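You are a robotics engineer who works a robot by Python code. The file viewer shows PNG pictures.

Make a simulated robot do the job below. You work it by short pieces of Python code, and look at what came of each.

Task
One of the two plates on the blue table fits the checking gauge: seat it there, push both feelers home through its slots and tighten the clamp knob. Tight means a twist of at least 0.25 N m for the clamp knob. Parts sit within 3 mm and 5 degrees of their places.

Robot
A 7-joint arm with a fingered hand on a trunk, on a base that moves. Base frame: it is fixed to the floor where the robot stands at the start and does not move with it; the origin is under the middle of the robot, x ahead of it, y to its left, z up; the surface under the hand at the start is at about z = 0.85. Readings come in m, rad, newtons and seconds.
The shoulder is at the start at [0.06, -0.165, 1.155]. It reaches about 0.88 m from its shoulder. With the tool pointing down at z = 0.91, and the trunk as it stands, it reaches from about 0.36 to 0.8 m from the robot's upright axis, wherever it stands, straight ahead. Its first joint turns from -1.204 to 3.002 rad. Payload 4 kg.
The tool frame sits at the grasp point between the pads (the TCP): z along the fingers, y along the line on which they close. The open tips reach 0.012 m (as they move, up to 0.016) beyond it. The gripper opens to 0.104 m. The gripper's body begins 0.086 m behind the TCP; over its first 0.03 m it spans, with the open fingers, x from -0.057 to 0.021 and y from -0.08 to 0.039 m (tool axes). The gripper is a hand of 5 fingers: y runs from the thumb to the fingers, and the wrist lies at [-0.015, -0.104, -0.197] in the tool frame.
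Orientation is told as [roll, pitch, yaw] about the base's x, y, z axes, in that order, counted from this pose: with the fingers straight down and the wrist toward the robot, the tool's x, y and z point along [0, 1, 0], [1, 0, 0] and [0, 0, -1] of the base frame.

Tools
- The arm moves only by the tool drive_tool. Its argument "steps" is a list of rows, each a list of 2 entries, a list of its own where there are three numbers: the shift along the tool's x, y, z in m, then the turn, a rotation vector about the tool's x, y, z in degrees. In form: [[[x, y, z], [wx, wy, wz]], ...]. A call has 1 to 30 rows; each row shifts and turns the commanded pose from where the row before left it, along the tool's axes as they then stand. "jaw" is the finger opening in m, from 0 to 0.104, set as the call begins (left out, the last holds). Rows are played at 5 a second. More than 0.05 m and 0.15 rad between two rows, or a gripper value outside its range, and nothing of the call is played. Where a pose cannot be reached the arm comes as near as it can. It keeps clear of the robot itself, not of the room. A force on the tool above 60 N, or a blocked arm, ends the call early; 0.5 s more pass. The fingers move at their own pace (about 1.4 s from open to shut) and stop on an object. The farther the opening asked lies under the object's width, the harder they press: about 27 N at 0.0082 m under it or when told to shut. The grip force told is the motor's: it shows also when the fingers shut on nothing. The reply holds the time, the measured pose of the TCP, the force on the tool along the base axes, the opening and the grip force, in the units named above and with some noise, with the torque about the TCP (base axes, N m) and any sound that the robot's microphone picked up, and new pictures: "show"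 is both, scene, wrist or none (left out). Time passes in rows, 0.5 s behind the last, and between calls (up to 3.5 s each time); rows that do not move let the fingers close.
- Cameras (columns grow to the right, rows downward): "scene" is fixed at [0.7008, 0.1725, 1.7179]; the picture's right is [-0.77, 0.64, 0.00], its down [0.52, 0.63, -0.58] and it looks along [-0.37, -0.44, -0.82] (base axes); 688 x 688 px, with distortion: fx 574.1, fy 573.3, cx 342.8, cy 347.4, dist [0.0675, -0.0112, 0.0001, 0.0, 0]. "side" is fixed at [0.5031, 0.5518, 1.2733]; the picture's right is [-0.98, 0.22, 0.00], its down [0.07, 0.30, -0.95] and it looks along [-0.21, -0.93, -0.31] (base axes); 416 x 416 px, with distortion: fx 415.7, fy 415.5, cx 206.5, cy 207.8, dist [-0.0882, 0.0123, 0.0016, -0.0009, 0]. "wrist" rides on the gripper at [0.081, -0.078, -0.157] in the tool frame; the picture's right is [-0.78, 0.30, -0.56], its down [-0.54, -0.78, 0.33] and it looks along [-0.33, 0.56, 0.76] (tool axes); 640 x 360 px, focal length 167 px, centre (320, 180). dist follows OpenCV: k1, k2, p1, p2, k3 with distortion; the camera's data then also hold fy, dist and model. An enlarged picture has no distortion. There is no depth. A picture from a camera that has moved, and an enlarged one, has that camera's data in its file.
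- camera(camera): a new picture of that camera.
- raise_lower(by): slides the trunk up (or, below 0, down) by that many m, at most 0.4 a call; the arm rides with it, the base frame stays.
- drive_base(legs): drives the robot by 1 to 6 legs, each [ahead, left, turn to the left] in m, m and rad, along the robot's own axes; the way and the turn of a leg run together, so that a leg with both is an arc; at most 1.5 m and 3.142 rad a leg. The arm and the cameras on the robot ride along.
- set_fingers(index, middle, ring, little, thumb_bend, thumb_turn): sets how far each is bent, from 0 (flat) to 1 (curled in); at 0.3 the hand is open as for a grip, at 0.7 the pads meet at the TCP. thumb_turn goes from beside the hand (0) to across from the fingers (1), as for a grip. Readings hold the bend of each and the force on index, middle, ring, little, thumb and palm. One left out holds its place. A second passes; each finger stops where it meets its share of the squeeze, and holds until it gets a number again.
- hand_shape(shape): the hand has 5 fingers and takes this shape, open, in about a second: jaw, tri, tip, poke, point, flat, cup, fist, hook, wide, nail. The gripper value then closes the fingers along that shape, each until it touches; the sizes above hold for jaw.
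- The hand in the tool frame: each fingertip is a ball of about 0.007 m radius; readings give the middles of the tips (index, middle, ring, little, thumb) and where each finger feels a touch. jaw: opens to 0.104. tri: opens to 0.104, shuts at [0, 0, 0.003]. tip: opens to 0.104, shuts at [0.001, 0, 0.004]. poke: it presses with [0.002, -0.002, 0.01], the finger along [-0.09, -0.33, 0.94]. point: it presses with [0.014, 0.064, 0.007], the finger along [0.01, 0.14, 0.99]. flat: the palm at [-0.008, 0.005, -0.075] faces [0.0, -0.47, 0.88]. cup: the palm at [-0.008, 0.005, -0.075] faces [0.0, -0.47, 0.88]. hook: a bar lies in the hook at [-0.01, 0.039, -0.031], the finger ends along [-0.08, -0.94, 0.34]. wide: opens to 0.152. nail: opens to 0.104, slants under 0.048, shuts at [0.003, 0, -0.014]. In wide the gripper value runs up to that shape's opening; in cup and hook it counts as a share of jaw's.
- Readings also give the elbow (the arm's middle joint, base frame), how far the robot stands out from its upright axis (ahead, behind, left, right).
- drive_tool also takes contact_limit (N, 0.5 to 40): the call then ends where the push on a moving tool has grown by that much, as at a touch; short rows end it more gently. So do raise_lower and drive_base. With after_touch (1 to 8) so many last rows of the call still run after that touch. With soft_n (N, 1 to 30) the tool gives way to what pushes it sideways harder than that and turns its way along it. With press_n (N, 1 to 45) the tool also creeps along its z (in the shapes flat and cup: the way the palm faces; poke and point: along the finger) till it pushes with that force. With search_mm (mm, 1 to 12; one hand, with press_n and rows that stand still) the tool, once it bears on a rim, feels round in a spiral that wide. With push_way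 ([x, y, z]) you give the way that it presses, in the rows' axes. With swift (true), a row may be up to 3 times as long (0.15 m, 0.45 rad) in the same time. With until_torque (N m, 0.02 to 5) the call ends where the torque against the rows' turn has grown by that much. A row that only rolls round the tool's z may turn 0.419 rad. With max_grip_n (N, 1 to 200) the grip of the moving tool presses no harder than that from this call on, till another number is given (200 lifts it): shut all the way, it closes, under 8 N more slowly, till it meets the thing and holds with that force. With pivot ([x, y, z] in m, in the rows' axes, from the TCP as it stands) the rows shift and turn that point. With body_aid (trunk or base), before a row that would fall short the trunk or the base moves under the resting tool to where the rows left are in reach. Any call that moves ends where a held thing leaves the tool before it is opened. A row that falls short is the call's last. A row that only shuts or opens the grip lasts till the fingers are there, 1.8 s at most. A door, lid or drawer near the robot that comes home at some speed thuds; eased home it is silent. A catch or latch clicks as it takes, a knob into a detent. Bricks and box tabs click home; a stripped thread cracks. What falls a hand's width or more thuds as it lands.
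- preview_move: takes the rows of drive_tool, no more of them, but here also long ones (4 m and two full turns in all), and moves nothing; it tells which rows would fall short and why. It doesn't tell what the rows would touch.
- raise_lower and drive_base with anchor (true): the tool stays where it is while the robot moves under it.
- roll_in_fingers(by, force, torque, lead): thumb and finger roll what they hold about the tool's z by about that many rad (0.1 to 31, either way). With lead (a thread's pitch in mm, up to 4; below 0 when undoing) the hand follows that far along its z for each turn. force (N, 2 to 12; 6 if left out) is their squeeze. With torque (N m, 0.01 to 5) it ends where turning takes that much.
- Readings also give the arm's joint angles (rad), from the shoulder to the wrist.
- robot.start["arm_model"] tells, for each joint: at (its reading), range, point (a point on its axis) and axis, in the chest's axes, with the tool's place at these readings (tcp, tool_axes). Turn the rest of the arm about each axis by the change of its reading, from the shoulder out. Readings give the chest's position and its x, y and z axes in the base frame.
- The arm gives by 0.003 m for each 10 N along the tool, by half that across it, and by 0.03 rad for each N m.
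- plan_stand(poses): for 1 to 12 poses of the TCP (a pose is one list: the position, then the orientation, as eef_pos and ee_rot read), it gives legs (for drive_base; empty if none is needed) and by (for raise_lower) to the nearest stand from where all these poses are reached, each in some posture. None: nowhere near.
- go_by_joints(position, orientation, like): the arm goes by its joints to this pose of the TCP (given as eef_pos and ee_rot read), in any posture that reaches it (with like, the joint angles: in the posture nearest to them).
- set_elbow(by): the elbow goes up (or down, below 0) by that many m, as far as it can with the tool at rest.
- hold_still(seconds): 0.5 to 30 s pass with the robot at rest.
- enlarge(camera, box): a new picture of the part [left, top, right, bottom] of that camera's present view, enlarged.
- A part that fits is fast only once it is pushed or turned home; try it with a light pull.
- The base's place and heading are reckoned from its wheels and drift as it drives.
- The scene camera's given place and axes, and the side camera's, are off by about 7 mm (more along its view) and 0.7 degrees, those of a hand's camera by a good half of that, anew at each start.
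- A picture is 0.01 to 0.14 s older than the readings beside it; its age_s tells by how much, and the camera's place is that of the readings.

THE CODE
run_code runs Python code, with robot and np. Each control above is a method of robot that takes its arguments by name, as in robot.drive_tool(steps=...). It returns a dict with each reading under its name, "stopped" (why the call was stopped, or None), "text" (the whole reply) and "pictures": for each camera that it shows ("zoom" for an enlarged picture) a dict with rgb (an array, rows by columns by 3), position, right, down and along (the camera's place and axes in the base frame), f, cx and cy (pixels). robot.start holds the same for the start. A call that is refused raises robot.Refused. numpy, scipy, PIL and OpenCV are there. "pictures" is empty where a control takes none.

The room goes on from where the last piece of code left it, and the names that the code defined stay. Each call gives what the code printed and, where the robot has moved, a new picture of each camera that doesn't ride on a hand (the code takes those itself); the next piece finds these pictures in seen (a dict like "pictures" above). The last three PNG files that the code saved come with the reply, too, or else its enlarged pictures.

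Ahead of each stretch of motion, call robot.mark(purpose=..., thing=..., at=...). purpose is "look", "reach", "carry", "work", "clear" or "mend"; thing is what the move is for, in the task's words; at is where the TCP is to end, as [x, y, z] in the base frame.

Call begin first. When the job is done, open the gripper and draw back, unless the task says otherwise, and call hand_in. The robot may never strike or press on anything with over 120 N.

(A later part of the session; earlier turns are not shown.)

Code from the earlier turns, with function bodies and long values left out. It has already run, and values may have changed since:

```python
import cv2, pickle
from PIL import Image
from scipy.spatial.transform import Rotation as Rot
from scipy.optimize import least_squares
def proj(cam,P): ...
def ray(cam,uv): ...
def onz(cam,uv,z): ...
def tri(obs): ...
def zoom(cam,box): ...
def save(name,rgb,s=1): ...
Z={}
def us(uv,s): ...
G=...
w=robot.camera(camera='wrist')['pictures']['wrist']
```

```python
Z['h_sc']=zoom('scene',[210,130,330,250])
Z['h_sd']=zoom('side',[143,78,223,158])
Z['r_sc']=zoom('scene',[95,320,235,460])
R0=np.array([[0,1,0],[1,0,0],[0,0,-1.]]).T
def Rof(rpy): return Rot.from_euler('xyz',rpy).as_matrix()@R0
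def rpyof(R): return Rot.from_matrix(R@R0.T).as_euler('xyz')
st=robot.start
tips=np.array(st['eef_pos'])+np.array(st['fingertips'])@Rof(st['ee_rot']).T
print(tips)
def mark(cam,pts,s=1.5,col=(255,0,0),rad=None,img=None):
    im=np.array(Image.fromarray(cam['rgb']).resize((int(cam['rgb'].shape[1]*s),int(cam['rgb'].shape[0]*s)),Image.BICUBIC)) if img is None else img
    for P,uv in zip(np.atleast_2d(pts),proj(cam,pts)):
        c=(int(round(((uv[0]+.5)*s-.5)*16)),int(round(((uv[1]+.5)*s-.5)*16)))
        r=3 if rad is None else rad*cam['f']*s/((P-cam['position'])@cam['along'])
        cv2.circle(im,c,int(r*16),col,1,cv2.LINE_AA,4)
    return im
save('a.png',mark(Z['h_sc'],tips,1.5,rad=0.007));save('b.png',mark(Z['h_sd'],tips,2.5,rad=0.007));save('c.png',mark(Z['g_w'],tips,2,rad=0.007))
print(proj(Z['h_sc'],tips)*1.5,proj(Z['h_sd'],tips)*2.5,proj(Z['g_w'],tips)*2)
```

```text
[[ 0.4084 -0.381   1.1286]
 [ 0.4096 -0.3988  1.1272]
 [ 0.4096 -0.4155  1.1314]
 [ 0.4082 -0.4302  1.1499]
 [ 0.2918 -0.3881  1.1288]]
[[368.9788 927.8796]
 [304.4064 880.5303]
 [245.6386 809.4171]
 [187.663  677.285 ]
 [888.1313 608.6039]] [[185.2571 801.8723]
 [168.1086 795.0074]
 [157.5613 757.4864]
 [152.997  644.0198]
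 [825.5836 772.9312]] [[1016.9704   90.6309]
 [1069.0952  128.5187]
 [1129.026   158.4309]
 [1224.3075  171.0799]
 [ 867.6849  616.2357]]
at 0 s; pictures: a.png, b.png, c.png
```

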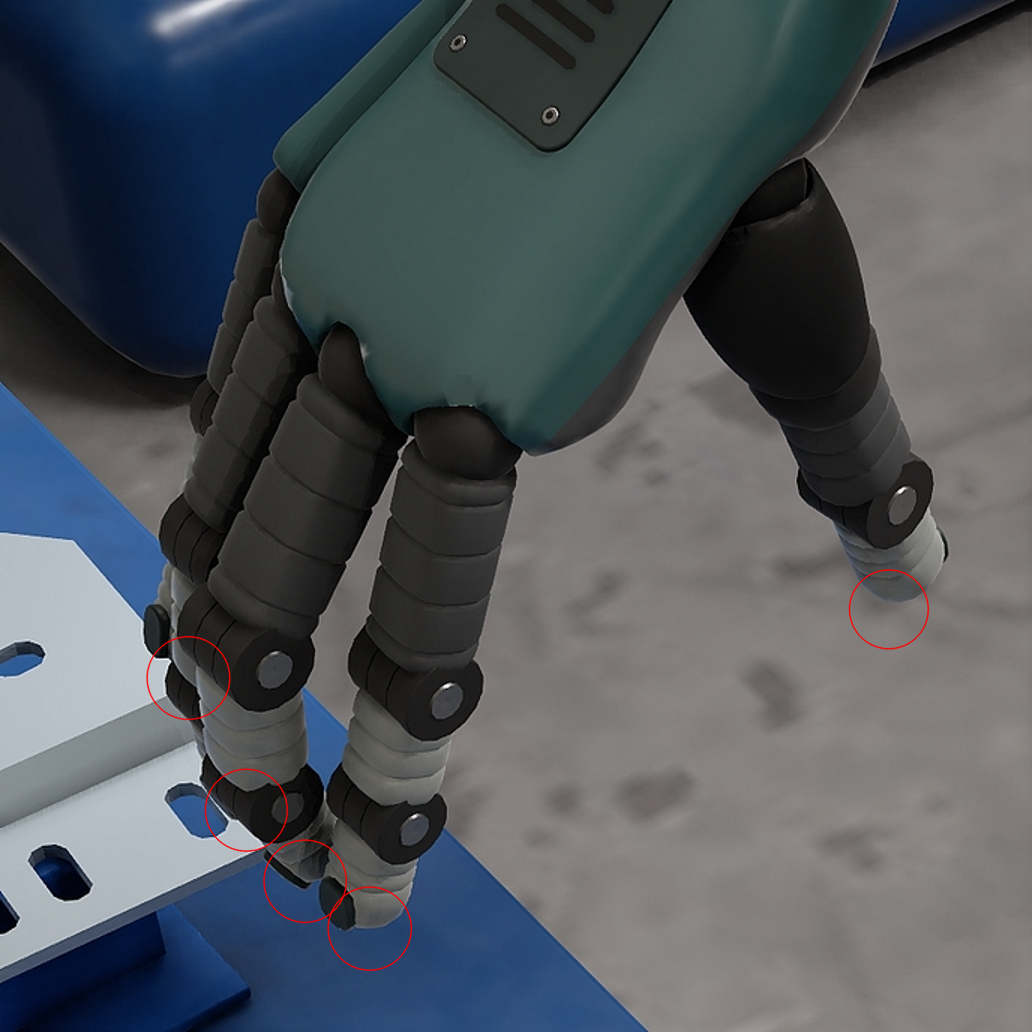

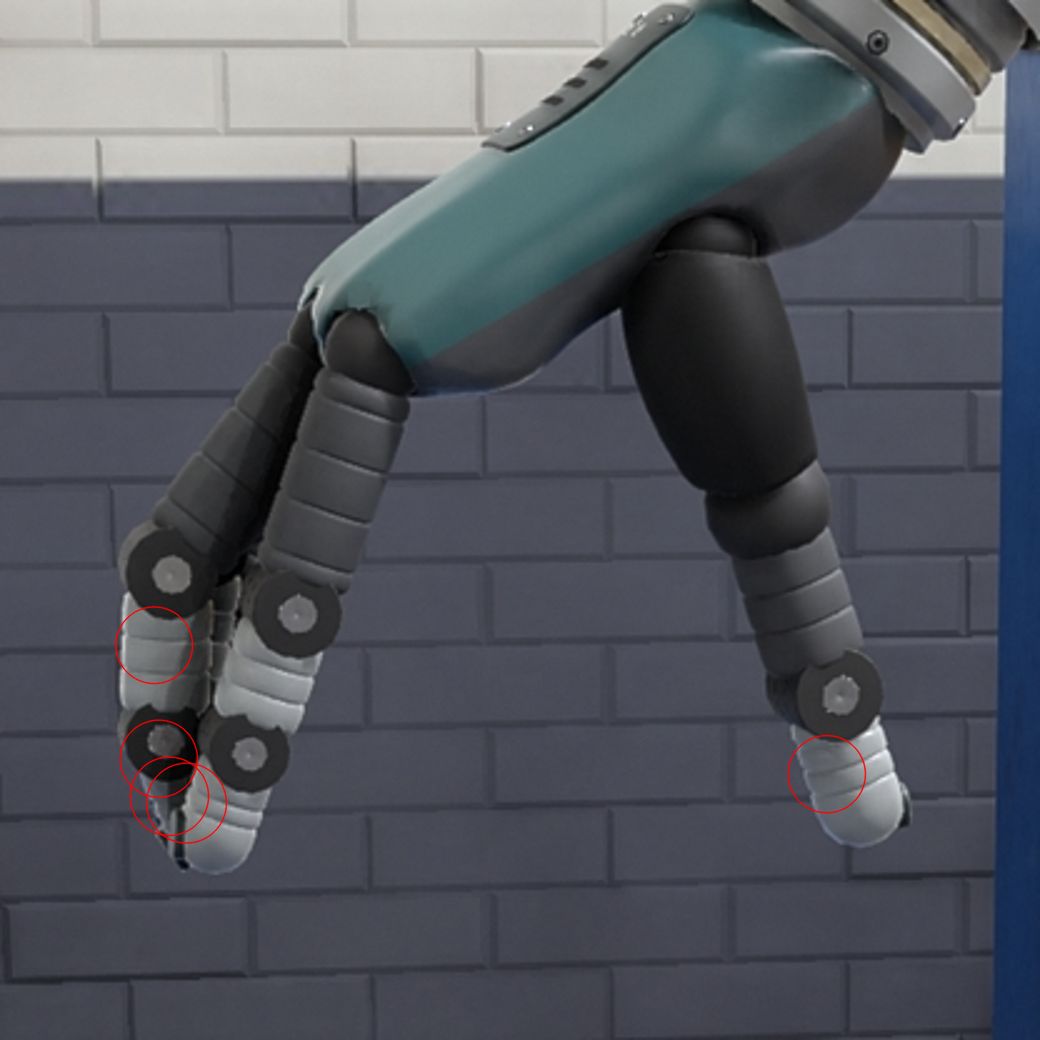

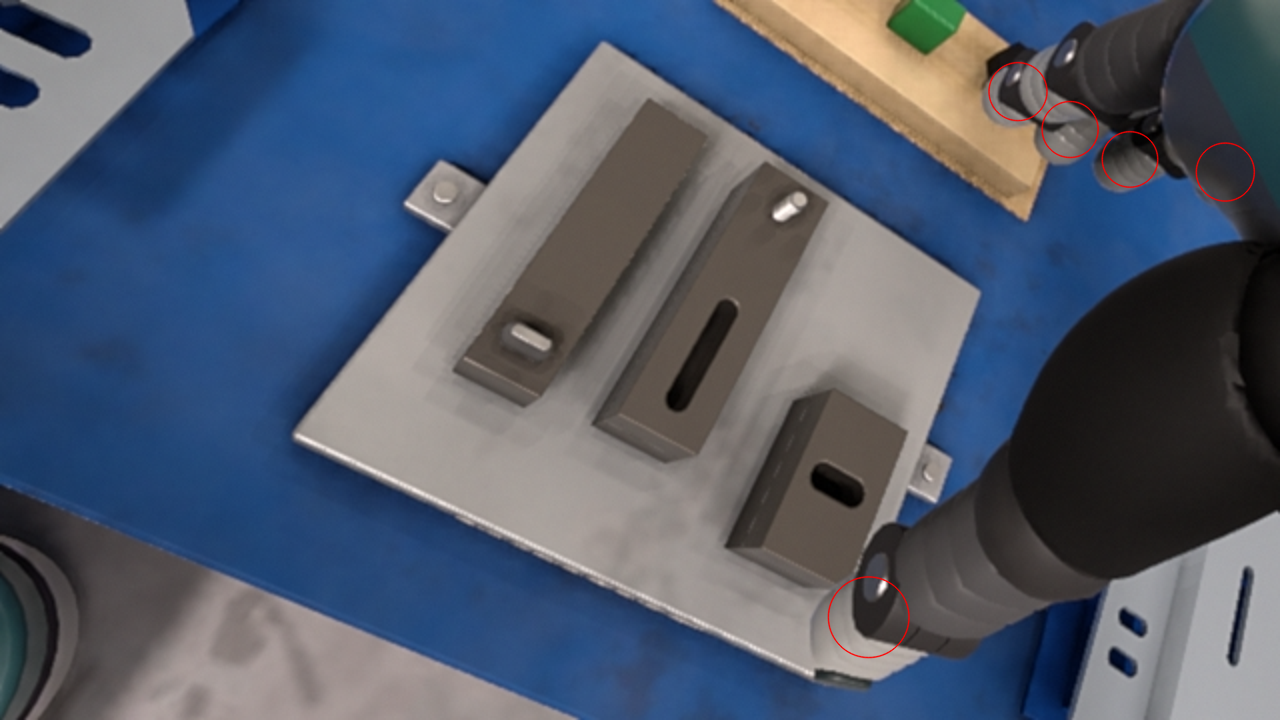

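```python
OBS=[]  # (camname, camdict, pointname, uv, sigma_px, Rtool)
KNOWN={}
def add(cn,cam,s,d,sig=1.2,Rt=None):
    for k,uv in d.items(): OBS.append((cn,cam,k,us(uv,s),sig,Rt))
Rt0=Rof(st['ee_rot'])
add('scene',Z['g_sc'],1.5,{k:v[0] for k,v in G.items()})
add('side',Z['g_sd'],2,{k:v[1] for k,v in G.items()},0.9)
add('scene',Z['g_sc'],1.5,{'tab1':(97,247),'Lsl':(520,472),'Ssl':(391,190),'D2':(526,49)})
add('side',Z['g_sd'],2,{'Lsl':(515,280),'Ssl':(567,158),'D2':(797,241)},0.9)
PL={'P1':((380,46),(716,119)),'P2':((142,232),(375,156)),'P3':((112,648),(70,359)),'P6':((437,1002),(131,702)),'P7':((918,552),(982,577)),'P8':((793,438),(913,469)),'P9':((777,402),(903,407)),
'hole':((294,653),(235,411)),'pL':((506,470),(572,370)),'s1':((417,158),(684,183)),'s2':((345,216),(577,195)),'s3':((285,264),(490,205)),
'f1':((811,538),(868,534)),'f2':((758,587),(777,547)),'f3':((592,738),(492,587)),'f4':((536,790),(396,601)),'f5':((427,890),(209,627))}
add('scene',Z['p_sc'],1.5,{k:v[0] for k,v in PL.items()},0.9)
add('side',Z['p_sd'],2.5,{k:v[1] for k,v in PL.items()},0.6)
add('scene',Z['p_sc'],1.5,{'P4':(292,835),'stand1':(30,489),'stand2':(812,706)},0.9)
add('side',Z['p_sd'],2.5,{'stand2':(834,803)},0.8)
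add('wrist',Z['p_w'],2,{'P1':(731,689),'P2':(923,493),'P3':(856,233),'P4':(666,124),'P6':(518,51),'hole':(695,228),'pL':(491,359),'s1':(657,597),'s2':(728,535),'s3':(779,489),
 'f1':(66,352),'f2':(151,309),'f3':(372,198),'f4':(433,167),'f5':(539,113),'stand1':(985,444)},0.8,Rt0)
add('wrist',Z['g_w'],2,{'A1':(907,432),'A4':(834,389),'A3':(760,546),'B1':(828,201),'B4':(767,162),'B2':(696,452),'B3':(615,414),'C1':(707,134),'C4':(650,99),'C3':(465,357),'C2':(541,395),'stud':(799,199),'pin':(531,336),'Lsl':(702,355),'Ssl':(838,484),'tab1':(931,472)},0.9,Rt0)
# rack
add('scene',Z['r_sc'],1,{'K1':(74,166),'K2':(276,57),'K3':(566,452),'K4':(350,588),'K5':(615,520),'K6':(385,667),'knob':(203,146),'kscrew':(487,571)},1.0)
add('side',Z['r_sd'],2,{'K1':(316,239),'K2':(674,219),'K3':(597,603),'K4':(161,635),'K5':(624,762),'K6':(138,801),'knob':(453,172),'kscrew':(387,753)},1.0)
add('wrist',Z['r_w'],2,{'K3':(415,279),'K4':(509,147),'K5':(344,289),'K6':(452,147),'kscrew':(421,227)},1.0,Rt0)
add('scene',Z['h_sc'],1.5,{'t0i':(373,888),'t0t':(898,560)},3)
add('side',Z['h_sd'],2.5,{'t0i':(216,837),'t0t':(858,807)},1.5)
add('wrist',Z['g_w'],2,{'t0i':(1012,97),'t0m':(1063,136),'t0r':(1123,164),'t0t':(856,628)},2,Rt0)
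KNOWN.update({'t0i':(tips[0],0.0007),'t0m':(tips[1],0.0007),'t0r':(tips[2],0.0007),'t0t':(tips[4],0.0007)})
LEVEL=[['A1','A2','A3','A4','B1','B2','B3','B4','Lsl','Ssl'],['C1','C2','C3','C4'],['K1','K2','K3','K4'],['K5','K6'],['stand1','stand2'],['A3b','C3b','D2']]
CAL={c:np.zeros(6) for c in ['scene','side','wrist']}
def corr(cn,cam,Rt=None,cal=None):
    p=(CAL if cal is None else cal)[cn]; c=dict(cam)
    t,w=p[:3],p[3:]
    if cn=='wrist': t=Rt@t; w=Rt@w
    R=Rot.from_rotvec(w).as_matrix()
    A=np.stack([cam['right'],cam['down'],cam['along']],1); U,_,V=np.linalg.svd(A); A=R@U@V
    c['position']=cam['position']+t; c['right'],c['down'],c['along']=A.T
    return c
PT={}
def BA(verbose=True):
    global CAL,PT
    names=sorted({o[2] for o in OBS})
    X0=[]
    for n in names:
        if n in KNOWN: X0.append(KNOWN[n][0])
        elif n in PT: X0.append(PT[n])
        else: X0.append(tri([(o[1],o[3]) for o in OBS if o[2]==n])[0])
    idx={n:i for i,n in enumerate(names)}
    groups={}
    for o in OBS: groups.setdefault(id(o[1]),[]).append(o)
    def res(x,split=False):
        cal={'scene':x[:6],'side':x[6:12],'wrist':x[12:18]}; X=x[18:].reshape(-1,3); r=[];lab=[]
        for g in groups.values():
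            c=corr(g[0][0],g[0][1],g[0][5],cal)
            e=(proj(c,X[[idx[o[2]] for o in g]])-np.array([o[3] for o in g]))/np.array([o[4] for o in g])[:,None]
            r.append(e.ravel()); lab+=[(o[0],o[2],ee) for o,ee in zip(g,e)] if split else []
        if split: return lab
        for n,(P,s) in KNOWN.items():
            if n in idx: r.append((X[idx[n]]-P)/s)
        for L in LEVEL:
            z=X[[idx[n] for n in L],2]; r.append((z-z.mean())/0.0003)
        for cn,k in (('scene',1),('side',1),('wrist',0.55)):
            r.append(cal[cn][:3]/(0.005*k)); r.append(cal[cn][3:]/(np.radians(0.5)*k))
        return np.concatenate(r)
    x0=np.concatenate([CAL['scene'],CAL['side'],CAL['wrist'],np.ravel(X0)])
    s=least_squares(res,x0,x_scale=0.001,loss='soft_l1',f_scale=1.5)
    x=s.x; CAL={'scene':x[:6],'side':x[6:12],'wrist':x[12:18]}; PT=dict(zip(names,x[18:].reshape(-1,3)))
    cov=np.linalg.inv(s.jac.T@s.jac); sd=np.sqrt(np.diag(cov))[18:].reshape(-1,3)
    for c in CAL: print(c,CAL[c][:3]*1000,np.degrees(CAL[c][3:]))
    print('cost',s.cost,'n',len(s.fun)-len(x))
    for l in res(x,True):
        if np.linalg.norm(l[2])>2.5: print('out',l)
    if verbose:
        for n in names: print(n,PT[n],np.round(sd[idx[n]]*1000,1))
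BA()
```

```text
scene [-3.6502 -2.511  -2.3879] [ 0.2173 -0.6664 -0.0961]
side [2.3189 0.659  2.1514] [-0.1864  0.2108  0.2092]
wrist [-1.5176  1.3359 -2.4704] [-0.0862  0.4232 -0.0358]
cost 31.197633667184494 n 157
out ('wrist', 'pL', array([ 2.8834, -1.8714]))
A1 [ 0.3954 -0.4906  0.9101] [0.8 1.2 1.2]
A2 [ 0.3257 -0.488   0.9101] [0.9 1.3 1.2]
A3 [ 0.3272 -0.4466  0.9102] [0.8 1.1 1.2]
A3b [ 0.3273 -0.4464  0.8667] [0.9 1.3 1.4]
A4 [ 0.3965 -0.4495  0.91  ] [0.8 1.1 1.2]
B1 [ 0.4733 -0.4119  0.9101] [0.9 1.1 1.2]
B2 [ 0.3479 -0.4069  0.9102] [0.8 1.  1.2]
B3 [ 0.3488 -0.3716  0.9101] [0.8 0.9 1.2]
B4 [ 0.4743 -0.3765  0.91  ] [0.9 1.  1.2]
C1 [ 0.4753 -0.3495  0.8999] [0.9 1.  1.3]
C2 [ 0.3442 -0.3449  0.8997] [0.8 1.  1.2]
C3 [ 0.3452 -0.314   0.8997] [0.8 0.9 1.2]
C3b [ 0.3452 -0.3135  0.8667] [0.9 1.  1.4]
C4 [ 0.4762 -0.3193  0.8995] [0.9 1.  1.3]
D2 [ 0.296  -0.5167  0.8666] [1.  1.5 1.4]
K1 [ 0.6487 -0.5321  0.8785] [1.4 1.7 1.5]
K2 [ 0.569  -0.5284  0.8785] [1.2 1.6 1.4]
K3 [ 0.5766 -0.3198  0.8784] [1.2 1.2 1.4]
K4 [ 0.6569 -0.3226  0.8783] [1.4 1.3 1.4]
K5 [ 0.5736 -0.3019  0.8529] [1.2 1.2 1.5]
K6 [ 0.6614 -0.3051  0.8529] [1.4 1.4 1.5]
Lsl [ 0.3842 -0.3911  0.91  ] [0.8 1.  1.2]
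P1 [ 0.3157 -0.1834  0.9089] [1.  1.1 1.3]
P2 [ 0.4008 -0.1804  0.9095] [1.  1.1 1.3]
P3 [ 0.4792 -0.0985  0.9093] [1.2 1.3 1.3]
P4 [ 0.4769 -0.0362  0.909 ] [1.4 1.5 1.5]
P6 [0.4755 0.0117 0.8992] [1.5 1.7 1.5]
P7 [0.3095 0.0063 0.8994] [1.4 1.6 1.5]
P8 [ 0.3106 -0.035   0.899 ] [1.3 1.5 1.5]
P9 [ 0.3112 -0.0418  0.9096] [1.3 1.5 1.4]
Ssl [ 0.3612 -0.468   0.9102] [0.8 1.1 1.2]
f1 [ 0.327  -0.0133  0.8992] [1.3 1.6 1.4]
f2 [ 0.346  -0.0125  0.8992] [1.3 1.5 1.4]
f3 [ 0.4039 -0.0107  0.8993] [1.3 1.6 1.4]
f4 [ 0.4229 -0.01    0.8992] [1.4 1.6 1.4]
f5 [ 0.4591 -0.0088  0.8994] [1.4 1.6 1.4]
hole [ 0.447  -0.0694  0.9095] [1.2 1.4 1.3]
knob [ 0.6123 -0.4847  0.9094] [1.2 1.6 1.5]
kscrew [ 0.6173 -0.3126  0.8543] [1.3 1.3 1.5]
pL [ 0.375  -0.0716  0.9092] [1.2 1.4 1.4]
pin [ 0.3596 -0.3296  0.9141] [0.8 0.9 1.2]
s1 [ 0.3315 -0.1511  0.9093] [1.  1.1 1.3]
s2 [ 0.3575 -0.1504  0.9093] [1.  1.1 1.3]
s3 [ 0.3785 -0.1497  0.9094] [1.  1.2 1.3]
stand1 [ 0.4523 -0.1646  0.8538] [1.1 1.2 1.6]
stand2 [0.3393 0.0088 0.8537] [1.5 1.7 1.6]
stud [ 0.4561 -0.3934  0.9314] [0.8 1.  1.2]
t0i [ 0.4086 -0.381   1.1284] [0.6 0.6 0.6]
t0m [ 0.4096 -0.3988  1.1272] [0.6 0.6 0.7]
t0r [ 0.4097 -0.4155  1.1315] [0.6 0.6 0.7]
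t0t [ 0.2914 -0.388   1.1288] [0.6 0.6 0.6]
tab1 [ 0.3985 -0.5358  0.8598] [1.  1.7 2.1]
at 0 s; pictures: none, as the robot has not moved
```

```python
C=lambda cn,cam,Rt=None: corr(cn,cam,Rt)
sc0=C('scene',st['pictures']['scene']); sd0=C('side',st['pictures']['side'])
print('table corners',onz(sc0,(177,141),0.85),onz(sc0,(595,562),0.85))
psc=C('scene',Z['p_sc']); psd=C('side',Z['p_sd']); pw=C('wrist',Z['p_w'],Rt0); gw=C('wrist',Z['g_w'],Rt0); gsc=C('scene',Z['g_sc']); gsd=C('side',Z['g_sd'])
print('edge',onz(psc,us((450,0),1.5),0.85),onz(psc,us((1031,586),1.5),0.85),onz(gsc,us((690,0),1.5),0.85),onz(gsc,us((1031,345),1.5),0.85))
print('edge w',onz(gw,us((0,485),2),0.85),onz(gw,us((575,718),2),0.85))
print('gauge base',[onz(gw,us(p,2),0.8667) for p in [(295,435),(603,42),(980,291),(815,672)]])
print('stand base',[onz(psd,us(p,2.5),0.8537) for p in [(227,873),(834,803)]])
print('pedestal foot',[onz(psd,us(p,2.5),0.8537) for p in [(272,791),(757,739)]])
print('tab',[onz(pw,us(p,2),0.8537) for p in [(375,560),(458,600)]])
Z['p2']=zoom('scene',[360,385,450,475]); Z['q2']=zoom('side',[128,178,198,248]); Z['q3']=zoom('wrist',[320,235,410,320])
save('a.png',np.clip((Z['p2']['rgb']/255.)**0.6*255,0,255),1.5); save('b.png',np.clip((Z['q2']['rgb']/255.)**0.6*255,0,255),2.5); save('c.png',np.clip((Z['q3']['rgb']/255.)**0.6*255,0,255),2)
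```

```text
table corners [ 0.2315 -1.0179  0.85  ] [0.2803 0.225  0.85  ]
edge [ 0.2618 -0.2076  0.85  ] [0.2709 0.0217 0.85  ] [ 0.2505 -0.5182  0.85  ] [ 0.2557 -0.3895  0.85  ]
edge w [ 0.2601 -0.2176  0.85  ] [ 0.2528 -0.4244  0.85  ]
gauge base [array([ 0.304 , -0.2813,  0.8667]), array([ 0.5061, -0.2879,  0.8667]), array([ 0.4982, -0.5256,  0.8667]), array([ 0.2971, -0.5083,  0.8667])]
stand base [array([0.4586, 0.0048, 0.8537]), array([0.3393, 0.0089, 0.8537])]
pedestal foot [array([ 0.4472, -0.0183,  0.8537]), array([ 0.3489, -0.0143,  0.8537])]
tab [array([ 0.3149, -0.0693,  0.8537]), array([ 0.3137, -0.0921,  0.8537])]
at 0 s; pictures: a.png, b.png, c.png
```

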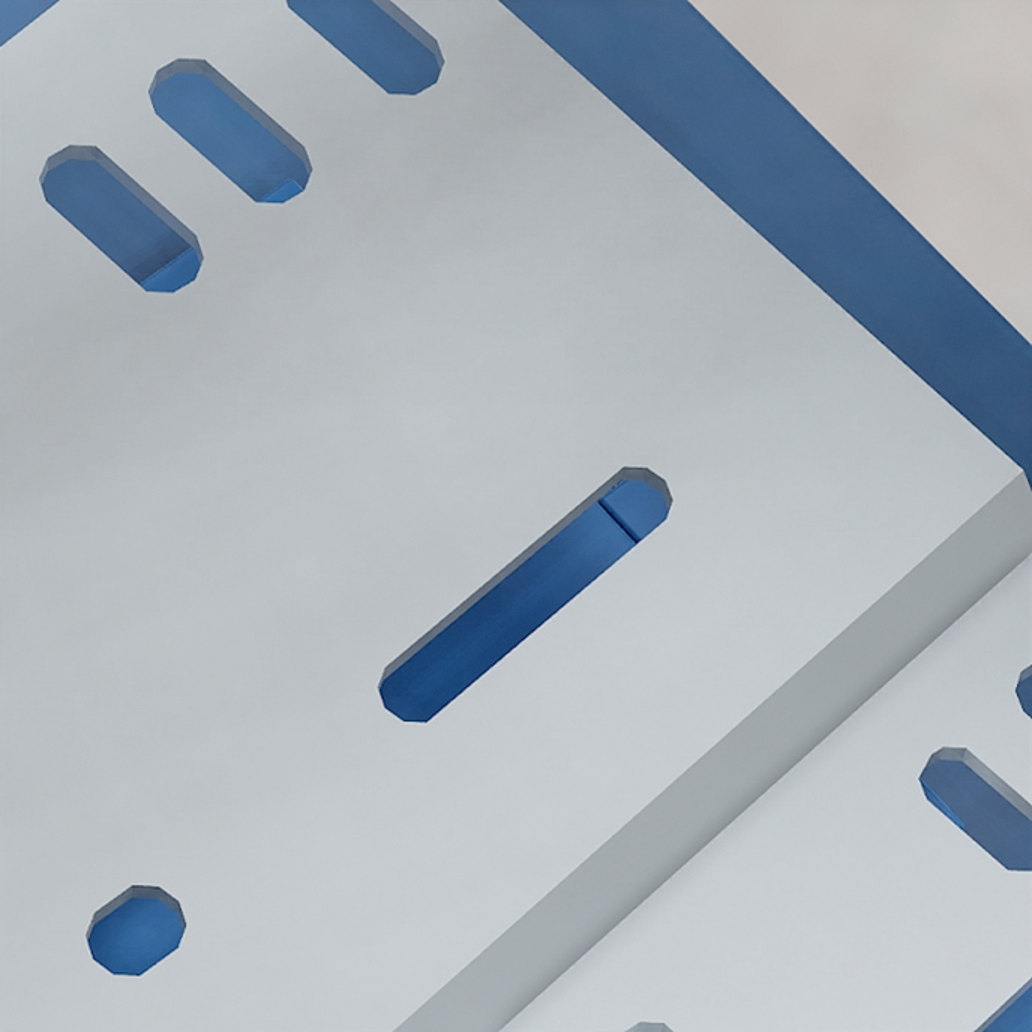

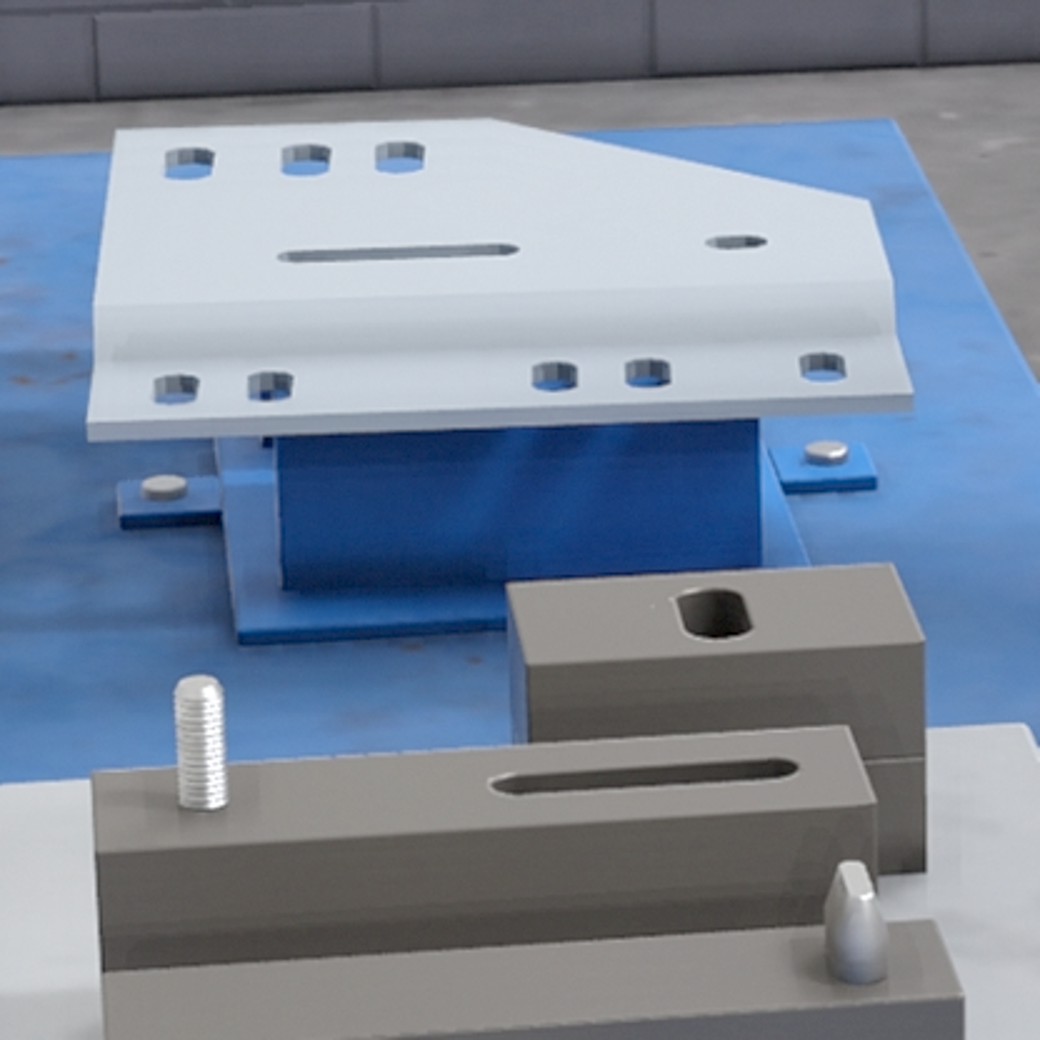

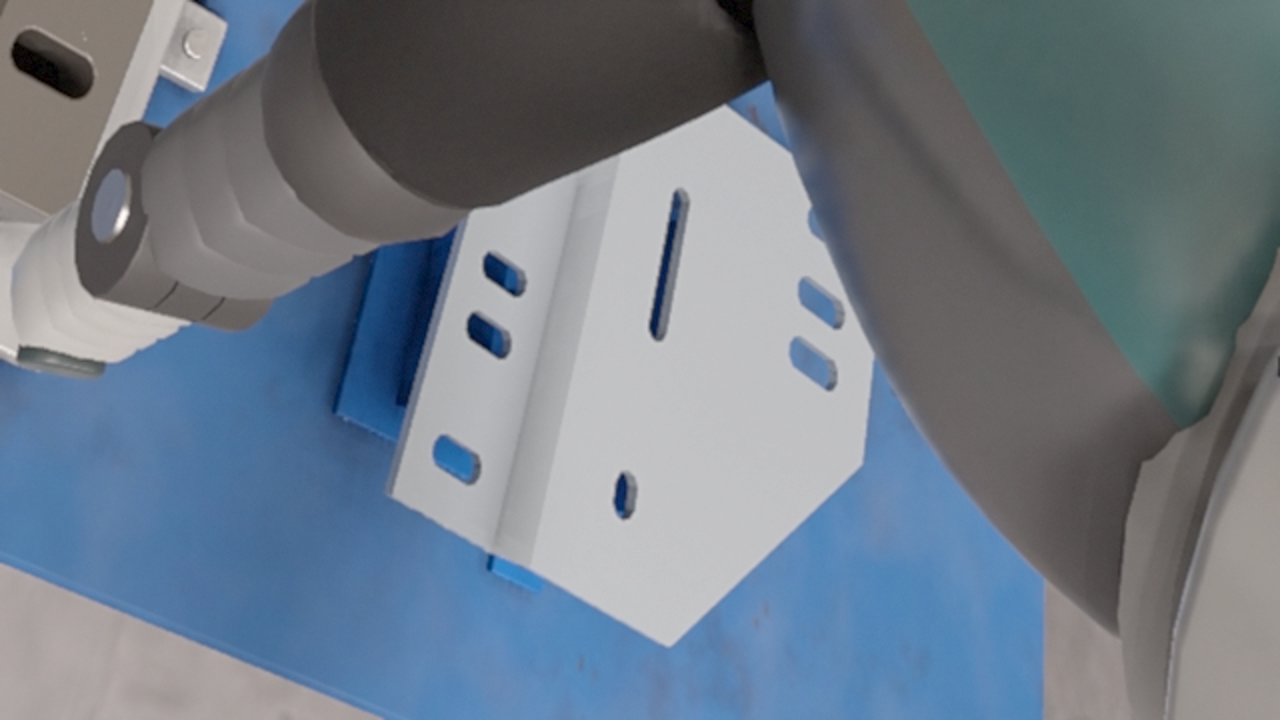

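```python
q2=C('side',Z['q2'])
print('far ribs',[onz(q2,us(p,2.5),0.8537) for p in [(283,590),(268,446),(239,632)]])
AM=st['arm_model']; q_at=np.array(AM['at']); QR=np.array(AM['range']); PTS=np.array(AM['point']); AX=np.array(AM['axis']); AX/=np.linalg.norm(AX,axis=1)[:,None]
T_R=np.array(AM['tool_axes']).T; T_p=np.array(AM['tcp'])
def fk(q):
    R=np.eye(3); t=np.zeros(3); js=[]
    for i in range(7):
        js.append(R@PTS[i]+t)
        Ri=Rot.from_rotvec(AX[i]*(q[i]-q_at[i])).as_matrix()
        t=R@(PTS[i]-Ri@PTS[i])+t; R=R@Ri
    return R@T_p+t, R@T_R, np.array(js)
def ik(p,R,q0,w=0.002):
    def f(q):
        pp,RR,_=fk(q); return np.concatenate([(pp-p),0.3*Rot.from_matrix(RR@R.T).as_rotvec(),w*(q-q0)])
    s=least_squares(f,np.clip(q0,QR[:,0]+1e-3,QR[:,1]-1e-3),bounds=(QR[:,0],QR[:,1]))
    return s.x,np.linalg.norm(s.fun[:6])
def RB(yaw=0,pitch=0): # level pinch, fingers on top; pitch>0 = nose up
    return Rot.from_euler('z',yaw,degrees=True).as_matrix()@Rot.from_euler('y',-90-pitch,degrees=True).as_matrix()@R0
def RD(yaw=0): return Rot.from_euler('z',yaw,degrees=True).as_matrix()@R0
def P6(p,R): return [float(v) for v in list(p)+list(rpyof(R))]
import warnings; warnings.filterwarnings('ignore')
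poses=[P6([0.337,-0.10,0.915],RB(-6)),P6([0.285,-0.10,0.915],RB(-6)),P6([0.345,-0.42,0.92],RB(-10)),P6([0.345,-0.42,0.96],RB(-10)),P6([0.29,-0.42,0.92],RB(-10))]
print(poses[0])
print(robot.plan_stand(poses=poses)['text'])
rest=[P6([0.616,-0.36,0.90],RD(90)),P6([0.614,-0.425,0.90],RD(0)),P6([0.612,-0.485,0.90],RD(0)),P6([0.384,-0.391,0.935],RD(90)),P6([0.361,-0.468,0.935],RD(0)),P6([0.456,-0.393,0.935],RD(90))]
print(robot.plan_stand(poses=rest)['text'])
print(robot.plan_stand(poses=poses+rest)['text'])
print(np.linalg.norm(PTS[3]-PTS[1]),np.linalg.norm(PTS[5]-PTS[3]))
```

```text
far ribs [array([ 0.424 , -0.6588,  0.8537]), array([ 0.4194, -0.7563,  0.8537]), array([ 0.4349, -0.6348,  0.8537])]
[0.337, -0.1, 0.915, -0.10471975511965981, -1.5707963267948963, 0.0]
legs: []
by: 0.0
legs: [[0.15, -0.075, 0.0]]
by: 0.0
legs: [[0.075, -0.075, 0.0]]
by: 0.0
0.34050745953649825 0.32054480186083195
at 0 s; pictures: scene, side
```

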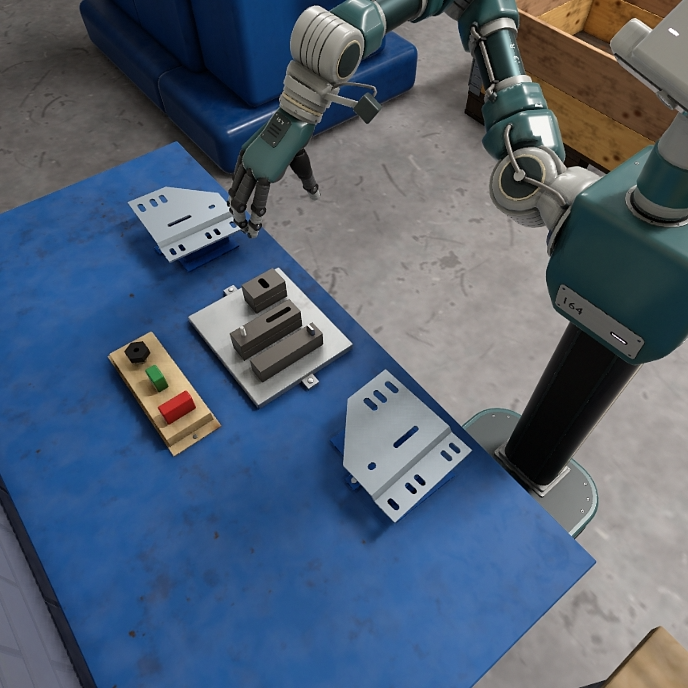

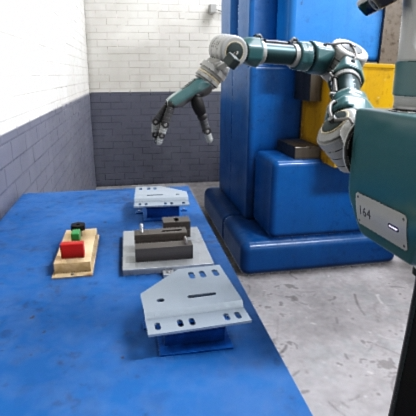

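```python
from scipy.spatial.transform import Slerp
def path_rows(p0,Ra,way,ds=0.045,dr=0.14):
    """way: list of (p,R[,ds]); returns rows and poses"""
    poses=[]; p=np.array(p0,float); R=Ra
    for w in way:
        p1=np.array(w[0],float); R1=w[1]; d=w[2] if len(w)>2 else ds
        n=max(1,int(np.ceil(max(np.linalg.norm(p1-p)/d,Rot.from_matrix(R.T@R1).magnitude()/dr)-1e-9)))
        sl=Slerp([0,1],Rot.from_matrix([R,R1]))
        for i in range(1,n+1): poses.append((p+(p1-p)*i/n,sl(i/n).as_matrix()))
        p,R=p1,R1
    return rows_of(p0,Ra,poses),poses
def rows_of(p0,Ra,poses):
    rows=[]; p=np.array(p0,float); R=Ra
    for p1,R1 in poses:
        rows.append([[float(v) for v in R.T@(p1-p)],[float(v) for v in Rot.from_matrix(R.T@R1).as_rotvec(degrees=True)]]); p,R=p1,R1
    return rows
p_st=np.array(st['eef_pos'])
way=[([0.27,-0.20,0.98],RB(-4,-12)),([0.283,-0.10,0.915],RB(-4)),([0.337,-0.10,0.915],RB(-4)),([0.337,-0.10,0.96],RB(-4)),([0.345,-0.42,0.96],RB(-8)),([0.345,-0.42,0.92],RB(-8)),([0.29,-0.42,0.92],RB(-8))]
rows,ps=path_rows(p_st,Rt0,way)
print(len(rows)); print(robot.preview_move(steps=rows[:30])['text'])
for base in [(0,0,0),(0,0,0.1),(-0.1,0,0),(-0.15,-0.1,0),(-0.2,-0.1,-0.1)]:
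    ch=np.array([0,-0.0034,1.1553])+base; q=q_at.copy(); print('base',base)
    for w in way:
        for p,R in ps:
            pass
    k=0
    for p,R in ps:
        q,e=ik(p-ch,R,q)
        if np.allclose(p,way[k][0]) and np.allclose(R,way[k][1]):
            js=fk(q)[2]+ch; print(np.round(q,2),round(e,4),'elbow',np.round(js[3],2),'wrist',np.round(js[5],2)); k=min(k+1,len(way)-1)
```

```text
27
would fall short: row 3, 4, 5, 6, 7, 8, 9, 10, 11, 12, 13, 14, 15 (row 3: joint 4 at its end (1 is at the shoulder); short by 0.02 m and 0.105 rad; another posture of the arm reaches the last pose; with body_aid the robot looks for a place from which the rows are in reach)
fingertips at the last pose, as now bent (base frame): [[0.294, -0.412, 0.978], [0.292, -0.429, 0.979], [0.286, -0.445, 0.979], [0.265, -0.457, 0.977], [0.292, -0.418, 0.861]]
base (0, 0, 0)
[ 2.22  2.57 -2.57  2.51  2.86 -0.1  -2.12] 0.1722 elbow [-0.15 -0.36  0.97] wrist [ 0.16 -0.32  1.  ]
[ 2.15  2.57 -2.57  2.51  2.86 -0.32 -2.22] 0.2494 elbow [-0.16 -0.36  0.99] wrist [ 0.15 -0.32  0.99]
[ 2.22  2.57 -2.57  2.51  2.86 -0.25 -2.19] 0.2387 elbow [-0.15 -0.36  0.98] wrist [ 0.16 -0.32  1.  ]
[ 2.29  2.57 -2.57  2.51  2.86 -0.25 -2.17] 0.2216 elbow [-0.14 -0.36  0.96] wrist [ 0.17 -0.32  1.01]
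[ 2.18  2.57 -2.57  2.01  0.72  0.87  0.1 ] 0.032 elbow [-0.16 -0.36  0.98] wrist [ 0.14 -0.43  0.89]
[ 2.2   2.57 -2.57  1.92  0.62  0.89  0.21] 0.0569 elbow [-0.16 -0.36  0.98] wrist [ 0.13 -0.45  0.87]
[ 2.02  2.57 -2.57  1.94  0.69  1.06  0.17] 0.0513 elbow [-0.18 -0.36  1.02] wrist [ 0.08 -0.45  0.86]
base (0, 0, 0.1)
[ 1.6   2.56 -2.57  2.5  -2.36 -0.7   3.  ] 0.1527 elbow [-0.22 -0.36  1.23] wrist [ 0.05 -0.32  1.06]
[ 0.21  0.69 -1.77  1.76 -2.   -2.01  1.92] 0.0 elbow [ 0.11 -0.37  0.99] wrist [ 0.09 -0.1   0.81]
[ 0.29  0.69 -1.72  1.74 -1.9  -1.94  1.98] 0.0 elbow [ 0.14 -0.37  0.99] wrist [ 0.14 -0.1   0.81]
[ 0.32  0.75 -1.72  1.91 -1.92 -1.89  1.88] 0.0 elbow [ 0.14 -0.38  1.01] wrist [ 0.14 -0.1   0.86]
[ 0.17  1.33 -1.52  1.65 -1.61 -2.01  2.75] 0.0 elbow [ 0.08 -0.49  1.16] wrist [ 0.15 -0.41  0.86]
[ 0.12  1.21 -1.46  1.5  -1.62 -2.01  2.8 ] 0.0 elbow [ 0.08 -0.48  1.12] wrist [ 0.15 -0.41  0.82]
[-0.32  1.2  -1.05  1.53 -1.76 -2.01  2.81] 0.0 elbow [ 0.03 -0.48  1.12] wrist [ 0.09 -0.41  0.82]
base (-0.1, 0, 0)
[ 0.4   1.29 -1.59  2.46 -1.6  -1.66  1.95] 0.0 elbow [ 0.   -0.49  1.05] wrist [ 0.05 -0.2   0.92]
[ 0.38  0.81 -1.6   2.07 -1.83 -1.74  1.83] 0.0 elbow [ 0.05 -0.4   0.93] wrist [ 0.09 -0.1   0.81]
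[ 0.46  0.79 -1.54  1.99 -1.72 -1.67  1.9 ] 0.0 elbow [ 0.07 -0.39  0.93] wrist [ 0.14 -0.1   0.81]
[ 0.5   0.83 -1.52  2.13 -1.67 -1.62  1.81] 0.0 elbow [ 0.08 -0.4   0.94] wrist [ 0.14 -0.1   0.86]
[ 0.48  1.49 -1.48  1.85 -1.5  -1.69  2.71] 0.0 elbow [-0.02 -0.5   1.11] wrist [ 0.15 -0.41  0.86]
[ 0.45  1.39 -1.51  1.73 -1.52 -1.74  2.73] 0.0 elbow [-0.   -0.5   1.08] wrist [ 0.15 -0.41  0.82]
[ 0.37  1.45 -1.57  1.81 -1.56 -1.87  2.72] 0.0 elbow [-0.02 -0.5   1.1 ] wrist [ 0.09 -0.41  0.82]
base (-0.15, -0.1, 0)
[-1.15  2.49  0.24  2.51 -0.76 -2.01  2.33] 0.1021 elbow [ 0.17 -0.46  1.25] wrist [ 0.1  -0.28  1.  ]
[-1.15  2.57  0.31  2.49 -0.8  -1.96  2.26] 0.2055 elbow [ 0.18 -0.44  1.26] wrist [ 0.11 -0.26  1.  ]
[-1.15  2.57  0.37  2.39 -0.73 -1.88  2.31] 0.1981 elbow [ 0.18 -0.44  1.26] wrist [ 0.14 -0.25  1.  ]
[-1.15  2.57  0.43  2.41 -0.72 -1.92  2.25] 0.1698 elbow [ 0.18 -0.44  1.26] wrist [ 0.14 -0.24  1.01]
[-1.15  2.13 -0.    2.09 -1.06 -1.98  2.63] 0.0565 elbow [ 0.08 -0.55  1.21] wrist [ 0.13 -0.43  0.92]
[-1.15  2.04 -0.    2.07 -1.14 -1.87  2.63] 0.0859 elbow [ 0.06 -0.57  1.2 ] wrist [ 0.12 -0.45  0.91]
[-1.15  1.75 -0.    2.12 -1.43 -1.77  2.53] 0.0756 elbow [-0.03 -0.6   1.16] wrist [ 0.06 -0.45  0.89]
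base (-0.2, -0.1, -0.1)
[-1.15  2.47  0.56  2.51 -0.61 -2.01  2.15] 0.0362 elbow [ 0.12 -0.47  1.15] wrist [ 0.07 -0.23  0.94]
[-1.15  2.57  0.52  2.44 -0.71 -1.97  2.16] 0.1372 elbow [ 0.13 -0.44  1.16] wrist [ 0.09 -0.22  0.93]
[-1.15  2.57  0.57  2.32 -0.65 -1.86  2.22] 0.1341 elbow [ 0.13 -0.44  1.16] wrist [ 0.13 -0.22  0.93]
[-1.15  2.57  0.65  2.32 -0.62 -1.88  2.16] 0.1087 elbow [ 0.13 -0.44  1.16] wrist [ 0.13 -0.2   0.94]
[-1.09  2.22  0.14  2.04 -0.9  -1.95  2.62] 0.0 elbow [ 0.05 -0.53  1.13] wrist [ 0.15 -0.41  0.86]
[-1.15  2.29  0.09  2.01 -0.86 -2.01  2.69] 0.0175 elbow [ 0.07 -0.52  1.13] wrist [ 0.14 -0.41  0.84]
[-1.15  2.1   0.08  2.13 -1.09 -2.01  2.54] 0.0126 elbow [ 0.03 -0.56  1.11] wrist [ 0.09 -0.41  0.83]
at 0 s; pictures: scene, side
```

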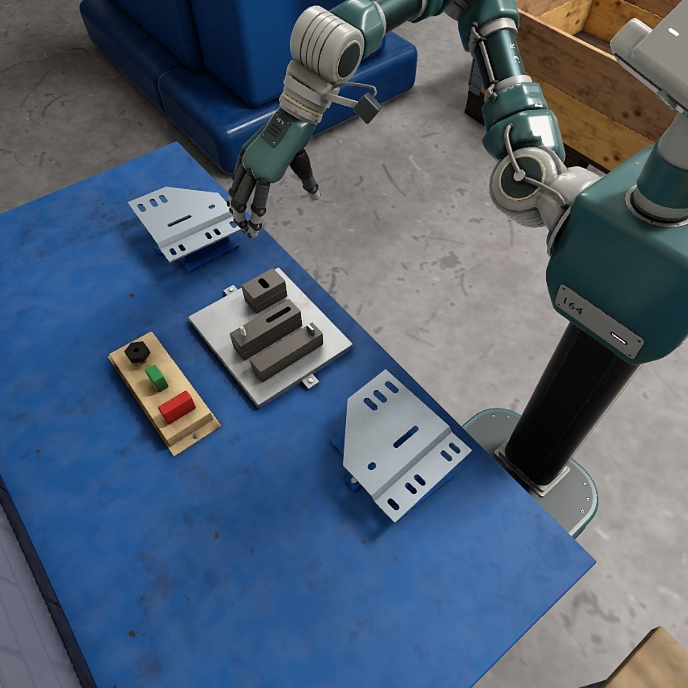

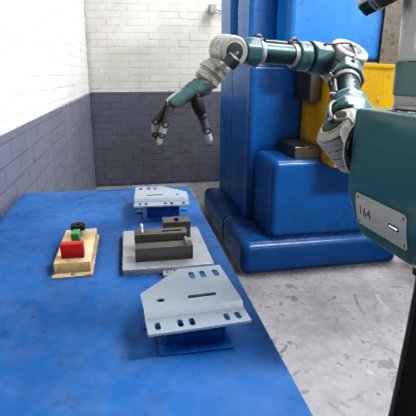

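```python
print('crate',[onz(sc0,p,0.0) for p in [(590,172),(466,112),(640,180)]],'machine',[onz(sc0,p,0.0) for p in [(235,172),(415,85)]], 'box',[onz(sc0,p,z) for p in [(660,627),(574,687)] for z in (0.0,0.5,0.8)])
def Rz(a): return Rot.from_euler('z',a).as_matrix()
def sols(p,R,base,n=24,seed=0):
    rng=np.random.default_rng(seed); Rb=Rz(base[3]) if len(base)>3 else np.eye(3)
    ch=np.array([0,-0.0034,1.1553])+base[:3]; out=[]
    pl=Rb.T@(np.array(p)-ch); Rl=Rb.T@R
    mid=QR.mean(1); half=(QR[:,1]-QR[:,0])/2
    for i in range(n):
        q0=mid+half*rng.uniform(-.7,.7,7)
        def f(q):
            pp,RR,_=fk(q); m=np.minimum(q-QR[:,0],QR[:,1]-q)
            return np.concatenate([(pp-pl),0.3*Rot.from_matrix(RR@Rl.T).as_rotvec(),0.004*np.exp(-m/0.3)])
        s=least_squares(f,q0,bounds=(QR[:,0],QR[:,1]),max_nfev=60)
        if np.linalg.norm(s.fun[:6])<0.002:
            q=s.x
            if not any(np.abs(q-o).max()<0.25 for o in out): out.append(q)
    return [(q,np.minimum(q-QR[:,0],QR[:,1]-q).min(),Rb@fk(q)[2][3]+ch) for q in out]
import time; t0=time.time()
for base in [(0,0,0.1),(-0.12,-0.05,0),(-0.25,0,-0.1)]:
    print('base',base)
    for nm,p,R in [('pre',[0.283,-0.10,0.915],RB(-4)),('gauge',[0.345,-0.42,0.92],RB(-8))]:
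        for q,m,e in sorted(sols(p,R,np.array(base),n=12),key=lambda t:-t[1])[:4]: print(nm,np.round(q,2),round(m,2),np.round(e,2))
print(time.time()-t0)
```

```text
crate [array([-1.527 , -0.7708,  0.    ]), array([-1.4462, -1.4512,  0.    ]), array([-1.6423, -0.5947,  0.    ])] machine [array([-0.3106, -1.8204,  0.    ]), array([-1.4184, -1.7876,  0.    ])] box [array([-0.1213,  0.4828,  0.    ]), array([0.1172, 0.3916, 0.5   ]), array([0.2604, 0.3369, 0.8   ]), array([0.1654, 0.4245, 0.    ]), array([0.3204, 0.3503, 0.5   ]), array([0.4134, 0.3058, 0.8   ])]
base (0, 0, 0.1)
pre [-0.55  0.47 -0.72  1.76  0.65  1.45 -0.79] 0.55 [-0.09 -0.31  0.98]
pre [-0.79 -0.4   0.17  1.76  2.77 -1.31 -2.96] 0.0 [-0.15 -0.04  1.02]
gauge [-0.56  0.29  0.42  1.5   0.22  1.15  0.33] 0.59 [-0.1  -0.27  0.97]
gauge [-0.65  0.74 -0.07  1.5   0.86  1.4  -0.1 ] 0.5 [-0.08 -0.39  1.04]
gauge [-0.18 -0.13  1.06  1.5  -0.65  1.28  0.96] 0.27 [ 0.01 -0.14  0.92]
gauge [-0.15 -0.15  1.1   1.5   2.45 -1.3  -2.16] 0.25 [ 0.02 -0.13  0.92]
base (-0.12, -0.05, 0)
pre [-0.09  0.53 -0.99  2.   -2.08 -1.27  1.92] 0.52 [-0.08 -0.37  0.86]
pre [-0.39  0.25 -0.59  2.    0.68  0.95 -0.92] 0.52 [-0.17 -0.29  0.84]
pre [-0.11  0.52 -0.96  2.    1.04  1.24 -1.21] 0.52 [-0.08 -0.37  0.85]
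gauge [-0.42  0.45  0.22  1.79  0.56  0.76 -0.06] 0.72 [-0.17 -0.37  0.87]
gauge [-0.37  0.29  0.34  1.79  0.25  0.7   0.18] 0.7 [-0.16 -0.32  0.85]
gauge [-0.31  1.11 -0.46  1.79  1.35  1.35 -0.52] 0.66 [-0.09 -0.52  1.  ]
gauge [-0.25  1.16 -0.56  1.79 -1.75 -1.4   2.6 ] 0.4 [-0.08 -0.52  1.01]
base (-0.25, 0, -0.1)
pre [ 0.22  0.62 -0.81  2.06 -1.65 -1.03  1.81] 0.45 [-0.11 -0.35  0.78]
pre [ 0.46  0.75 -1.11  2.06 -1.52 -1.27  1.81] 0.45 [-0.07 -0.38  0.83]
pre [-0.05  0.25 -0.39  2.06  1.11  0.58 -1.16] 0.45 [-0.19 -0.24  0.72]
pre [ 0.35  0.7  -0.97  2.06  1.57  1.17 -1.33] 0.45 [-0.09 -0.37  0.81]
gauge [ 0.    0.66  0.13  1.64  0.79  0.52 -0.16] 0.88 [-0.17 -0.38  0.79]
gauge [ 0.36  1.25 -0.82  1.64  1.62  1.14 -0.47] 0.87 [-0.13 -0.48  0.95]
gauge [0.06 0.44 0.32 1.64 0.15 0.41 0.32] 0.84 [-0.15 -0.32  0.75]
gauge [ 0.27  0.07  0.7   1.64  2.13 -0.62 -1.97] 0.47 [-0.08 -0.2   0.73]
3.3190693855285645
at 0 s; pictures: none, as the robot has not moved
```

```python
def prev(way,off,p0=None,Ra=None,ds=0.06,dr=0.2):
    p0=p_st if p0 is None else p0; Ra=Rt0 if Ra is None else Ra
    w=[(np.array(a[0])-np.array(off),a[1]) for a in way]
    rows,ps=path_rows(p0,Ra,w,ds=ds,dr=dr)
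    t=robot.preview_move(steps=rows[:30])['text'].split('\n')[0]
    return len(rows),t
way=[([0.27,-0.16,0.96],RB(-4,-10)),([0.283,-0.10,0.915],RB(-4)),([0.337,-0.10,0.915],RB(-4)),([0.337,-0.10,0.96],RB(-4)),([0.345,-0.42,0.96],RB(-8)),([0.345,-0.42,0.92],RB(-8)),([0.29,-0.42,0.92],RB(-8))]
for off in [(-0.1,-0.12,0),(-0.12,0,0),(-0.15,-0.1,0),(-0.2,-0.1,0),(-0.2,0,0),(-0.25,-0.1,0),(-0.25,0,0),(-0.3,-0.1,0),(-0.2,-0.1,0.1),(-0.25,-0.1,-0.1),(-0.1,-0.1,0.1)]:
    print(off,prev(way,off))
```

```text
(-0.1, -0.12, 0) (19, 'would fall short: row 2, 3, 4, 5, 6, 7, 8, 9, 10, 11, 12, 13, 14, 15, 16, 17, 18, 19 (row 2: joint 4 at its end (1 is at the shoulder); short by 0.037 m and 0.14 rad; another posture of the arm reaches the last pose; with body_aid the robot looks for a place from which the rows are in reach)')
(-0.12, 0, 0) (19, 'would fall short: row 2, 3, 4, 5, 6, 7, 8, 9, 10, 11, 12, 13, 14, 15, 16, 17 (row 2: joint 4 at its end (1 is at the shoulder); short by 0.016 m and 0.07 rad; another posture of the arm reaches the last pose; with body_aid the robot looks for a place from which the rows are in reach)')
(-0.15, -0.1, 0) (19, 'would fall short: row 2, 3, 4, 5, 6, 7, 8, 9, 10, 11, 12, 13, 14, 15, 16, 17, 18, 19 (row 2: joint 4 at its end (1 is at the shoulder); short by 0.03 m and 0.122 rad; another posture of the arm reaches the last pose; with body_aid the robot looks for a place from which the rows are in reach)')
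(-0.2, -0.1, 0) (19, 'would fall short: row 2, 3, 4, 5, 6, 7, 8, 9, 10, 11, 12, 13, 14, 15, 16, 17, 18, 19 (row 2: joint 4 at its end (1 is at the shoulder); short by 0.025 m and 0.087 rad; another posture of the arm reaches the last pose; with body_aid the robot looks for a place from which the rows are in reach)')
(-0.2, 0, 0) (19, 'would fall short: row 2, 3, 4, 5, 6, 7, 8, 9, 10, 11, 12, 13, 14, 15 (row 2: joint 4 at its end (1 is at the shoulder); short by 0.007 m and 0.035 rad; another posture of the arm reaches the last pose; with body_aid the robot looks for a place from which the rows are in reach)')
(-0.25, -0.1, 0) (19, 'would fall short: row 2, 3, 4, 5, 6, 7, 8, 9, 10, 11, 12, 13, 14, 15, 16, 17 (row 2: joint 4 at its end (1 is at the shoulder); short by 0.019 m and 0.07 rad; another posture of the arm reaches the last pose; with body_aid the robot looks for a place from which the rows are in reach)')
(-0.25, 0, 0) (19, 'would fall short: row 3, 4, 5, 6, 7, 8, 9, 10, 11, 12, 13, 14 (row 3: joint 4 at its end (1 is at the shoulder); short by 0.047 m and 0.192 rad; another posture of the arm reaches the last pose; with body_aid the robot looks for a place from which the rows are in reach)')
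(-0.3, -0.1, 0) (20, 'would fall short: row 3, 4, 5, 6, 7, 8, 9, 10, 11, 12, 13, 14, 15 (row 3: joint 4 at its end (1 is at the shoulder); short by 0.046 m and 0.157 rad; another posture of the arm reaches the last pose; with body_aid the robot looks for a place from which the rows are in reach)')
(-0.2, -0.1, 0.1) (20, 'would fall short: row 2, 3, 4, 5, 6, 7, 8, 9, 10, 11, 12, 13, 14, 15, 16, 17, 18, 19 (row 2: joint 4 at its end (1 is at the shoulder); short by 0.02 m and 0.07 rad; another posture of the arm reaches the last pose; with body_aid the robot looks for a place from which the rows are in reach)')
(-0.25, -0.1, -0.1) (19, 'would fall short: row 2, 3, 4, 5, 6, 7, 8, 9, 10, 11, 12, 13, 14, 15, 16, 17 (row 2: joint 4 at its end (1 is at the shoulder); short by 0.007 m and 0.035 rad; another posture of the arm reaches the last pose; with body_aid the robot looks for a place from which the rows are in reach)')
(-0.1, -0.1, 0.1) (20, 'would fall short: row 2, 3, 4, 5, 6, 7, 8, 9, 10, 11, 12, 13, 14, 15, 16, 17, 18, 19, 20 (row 2: joint 4 at its end (1 is at the shoulder); short by 0.03 m and 0.105 rad; another posture of the arm reaches the last pose; with body_aid the robot looks for a place from which the rows are in reach)')
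at 0 s; pictures: scene, side
```

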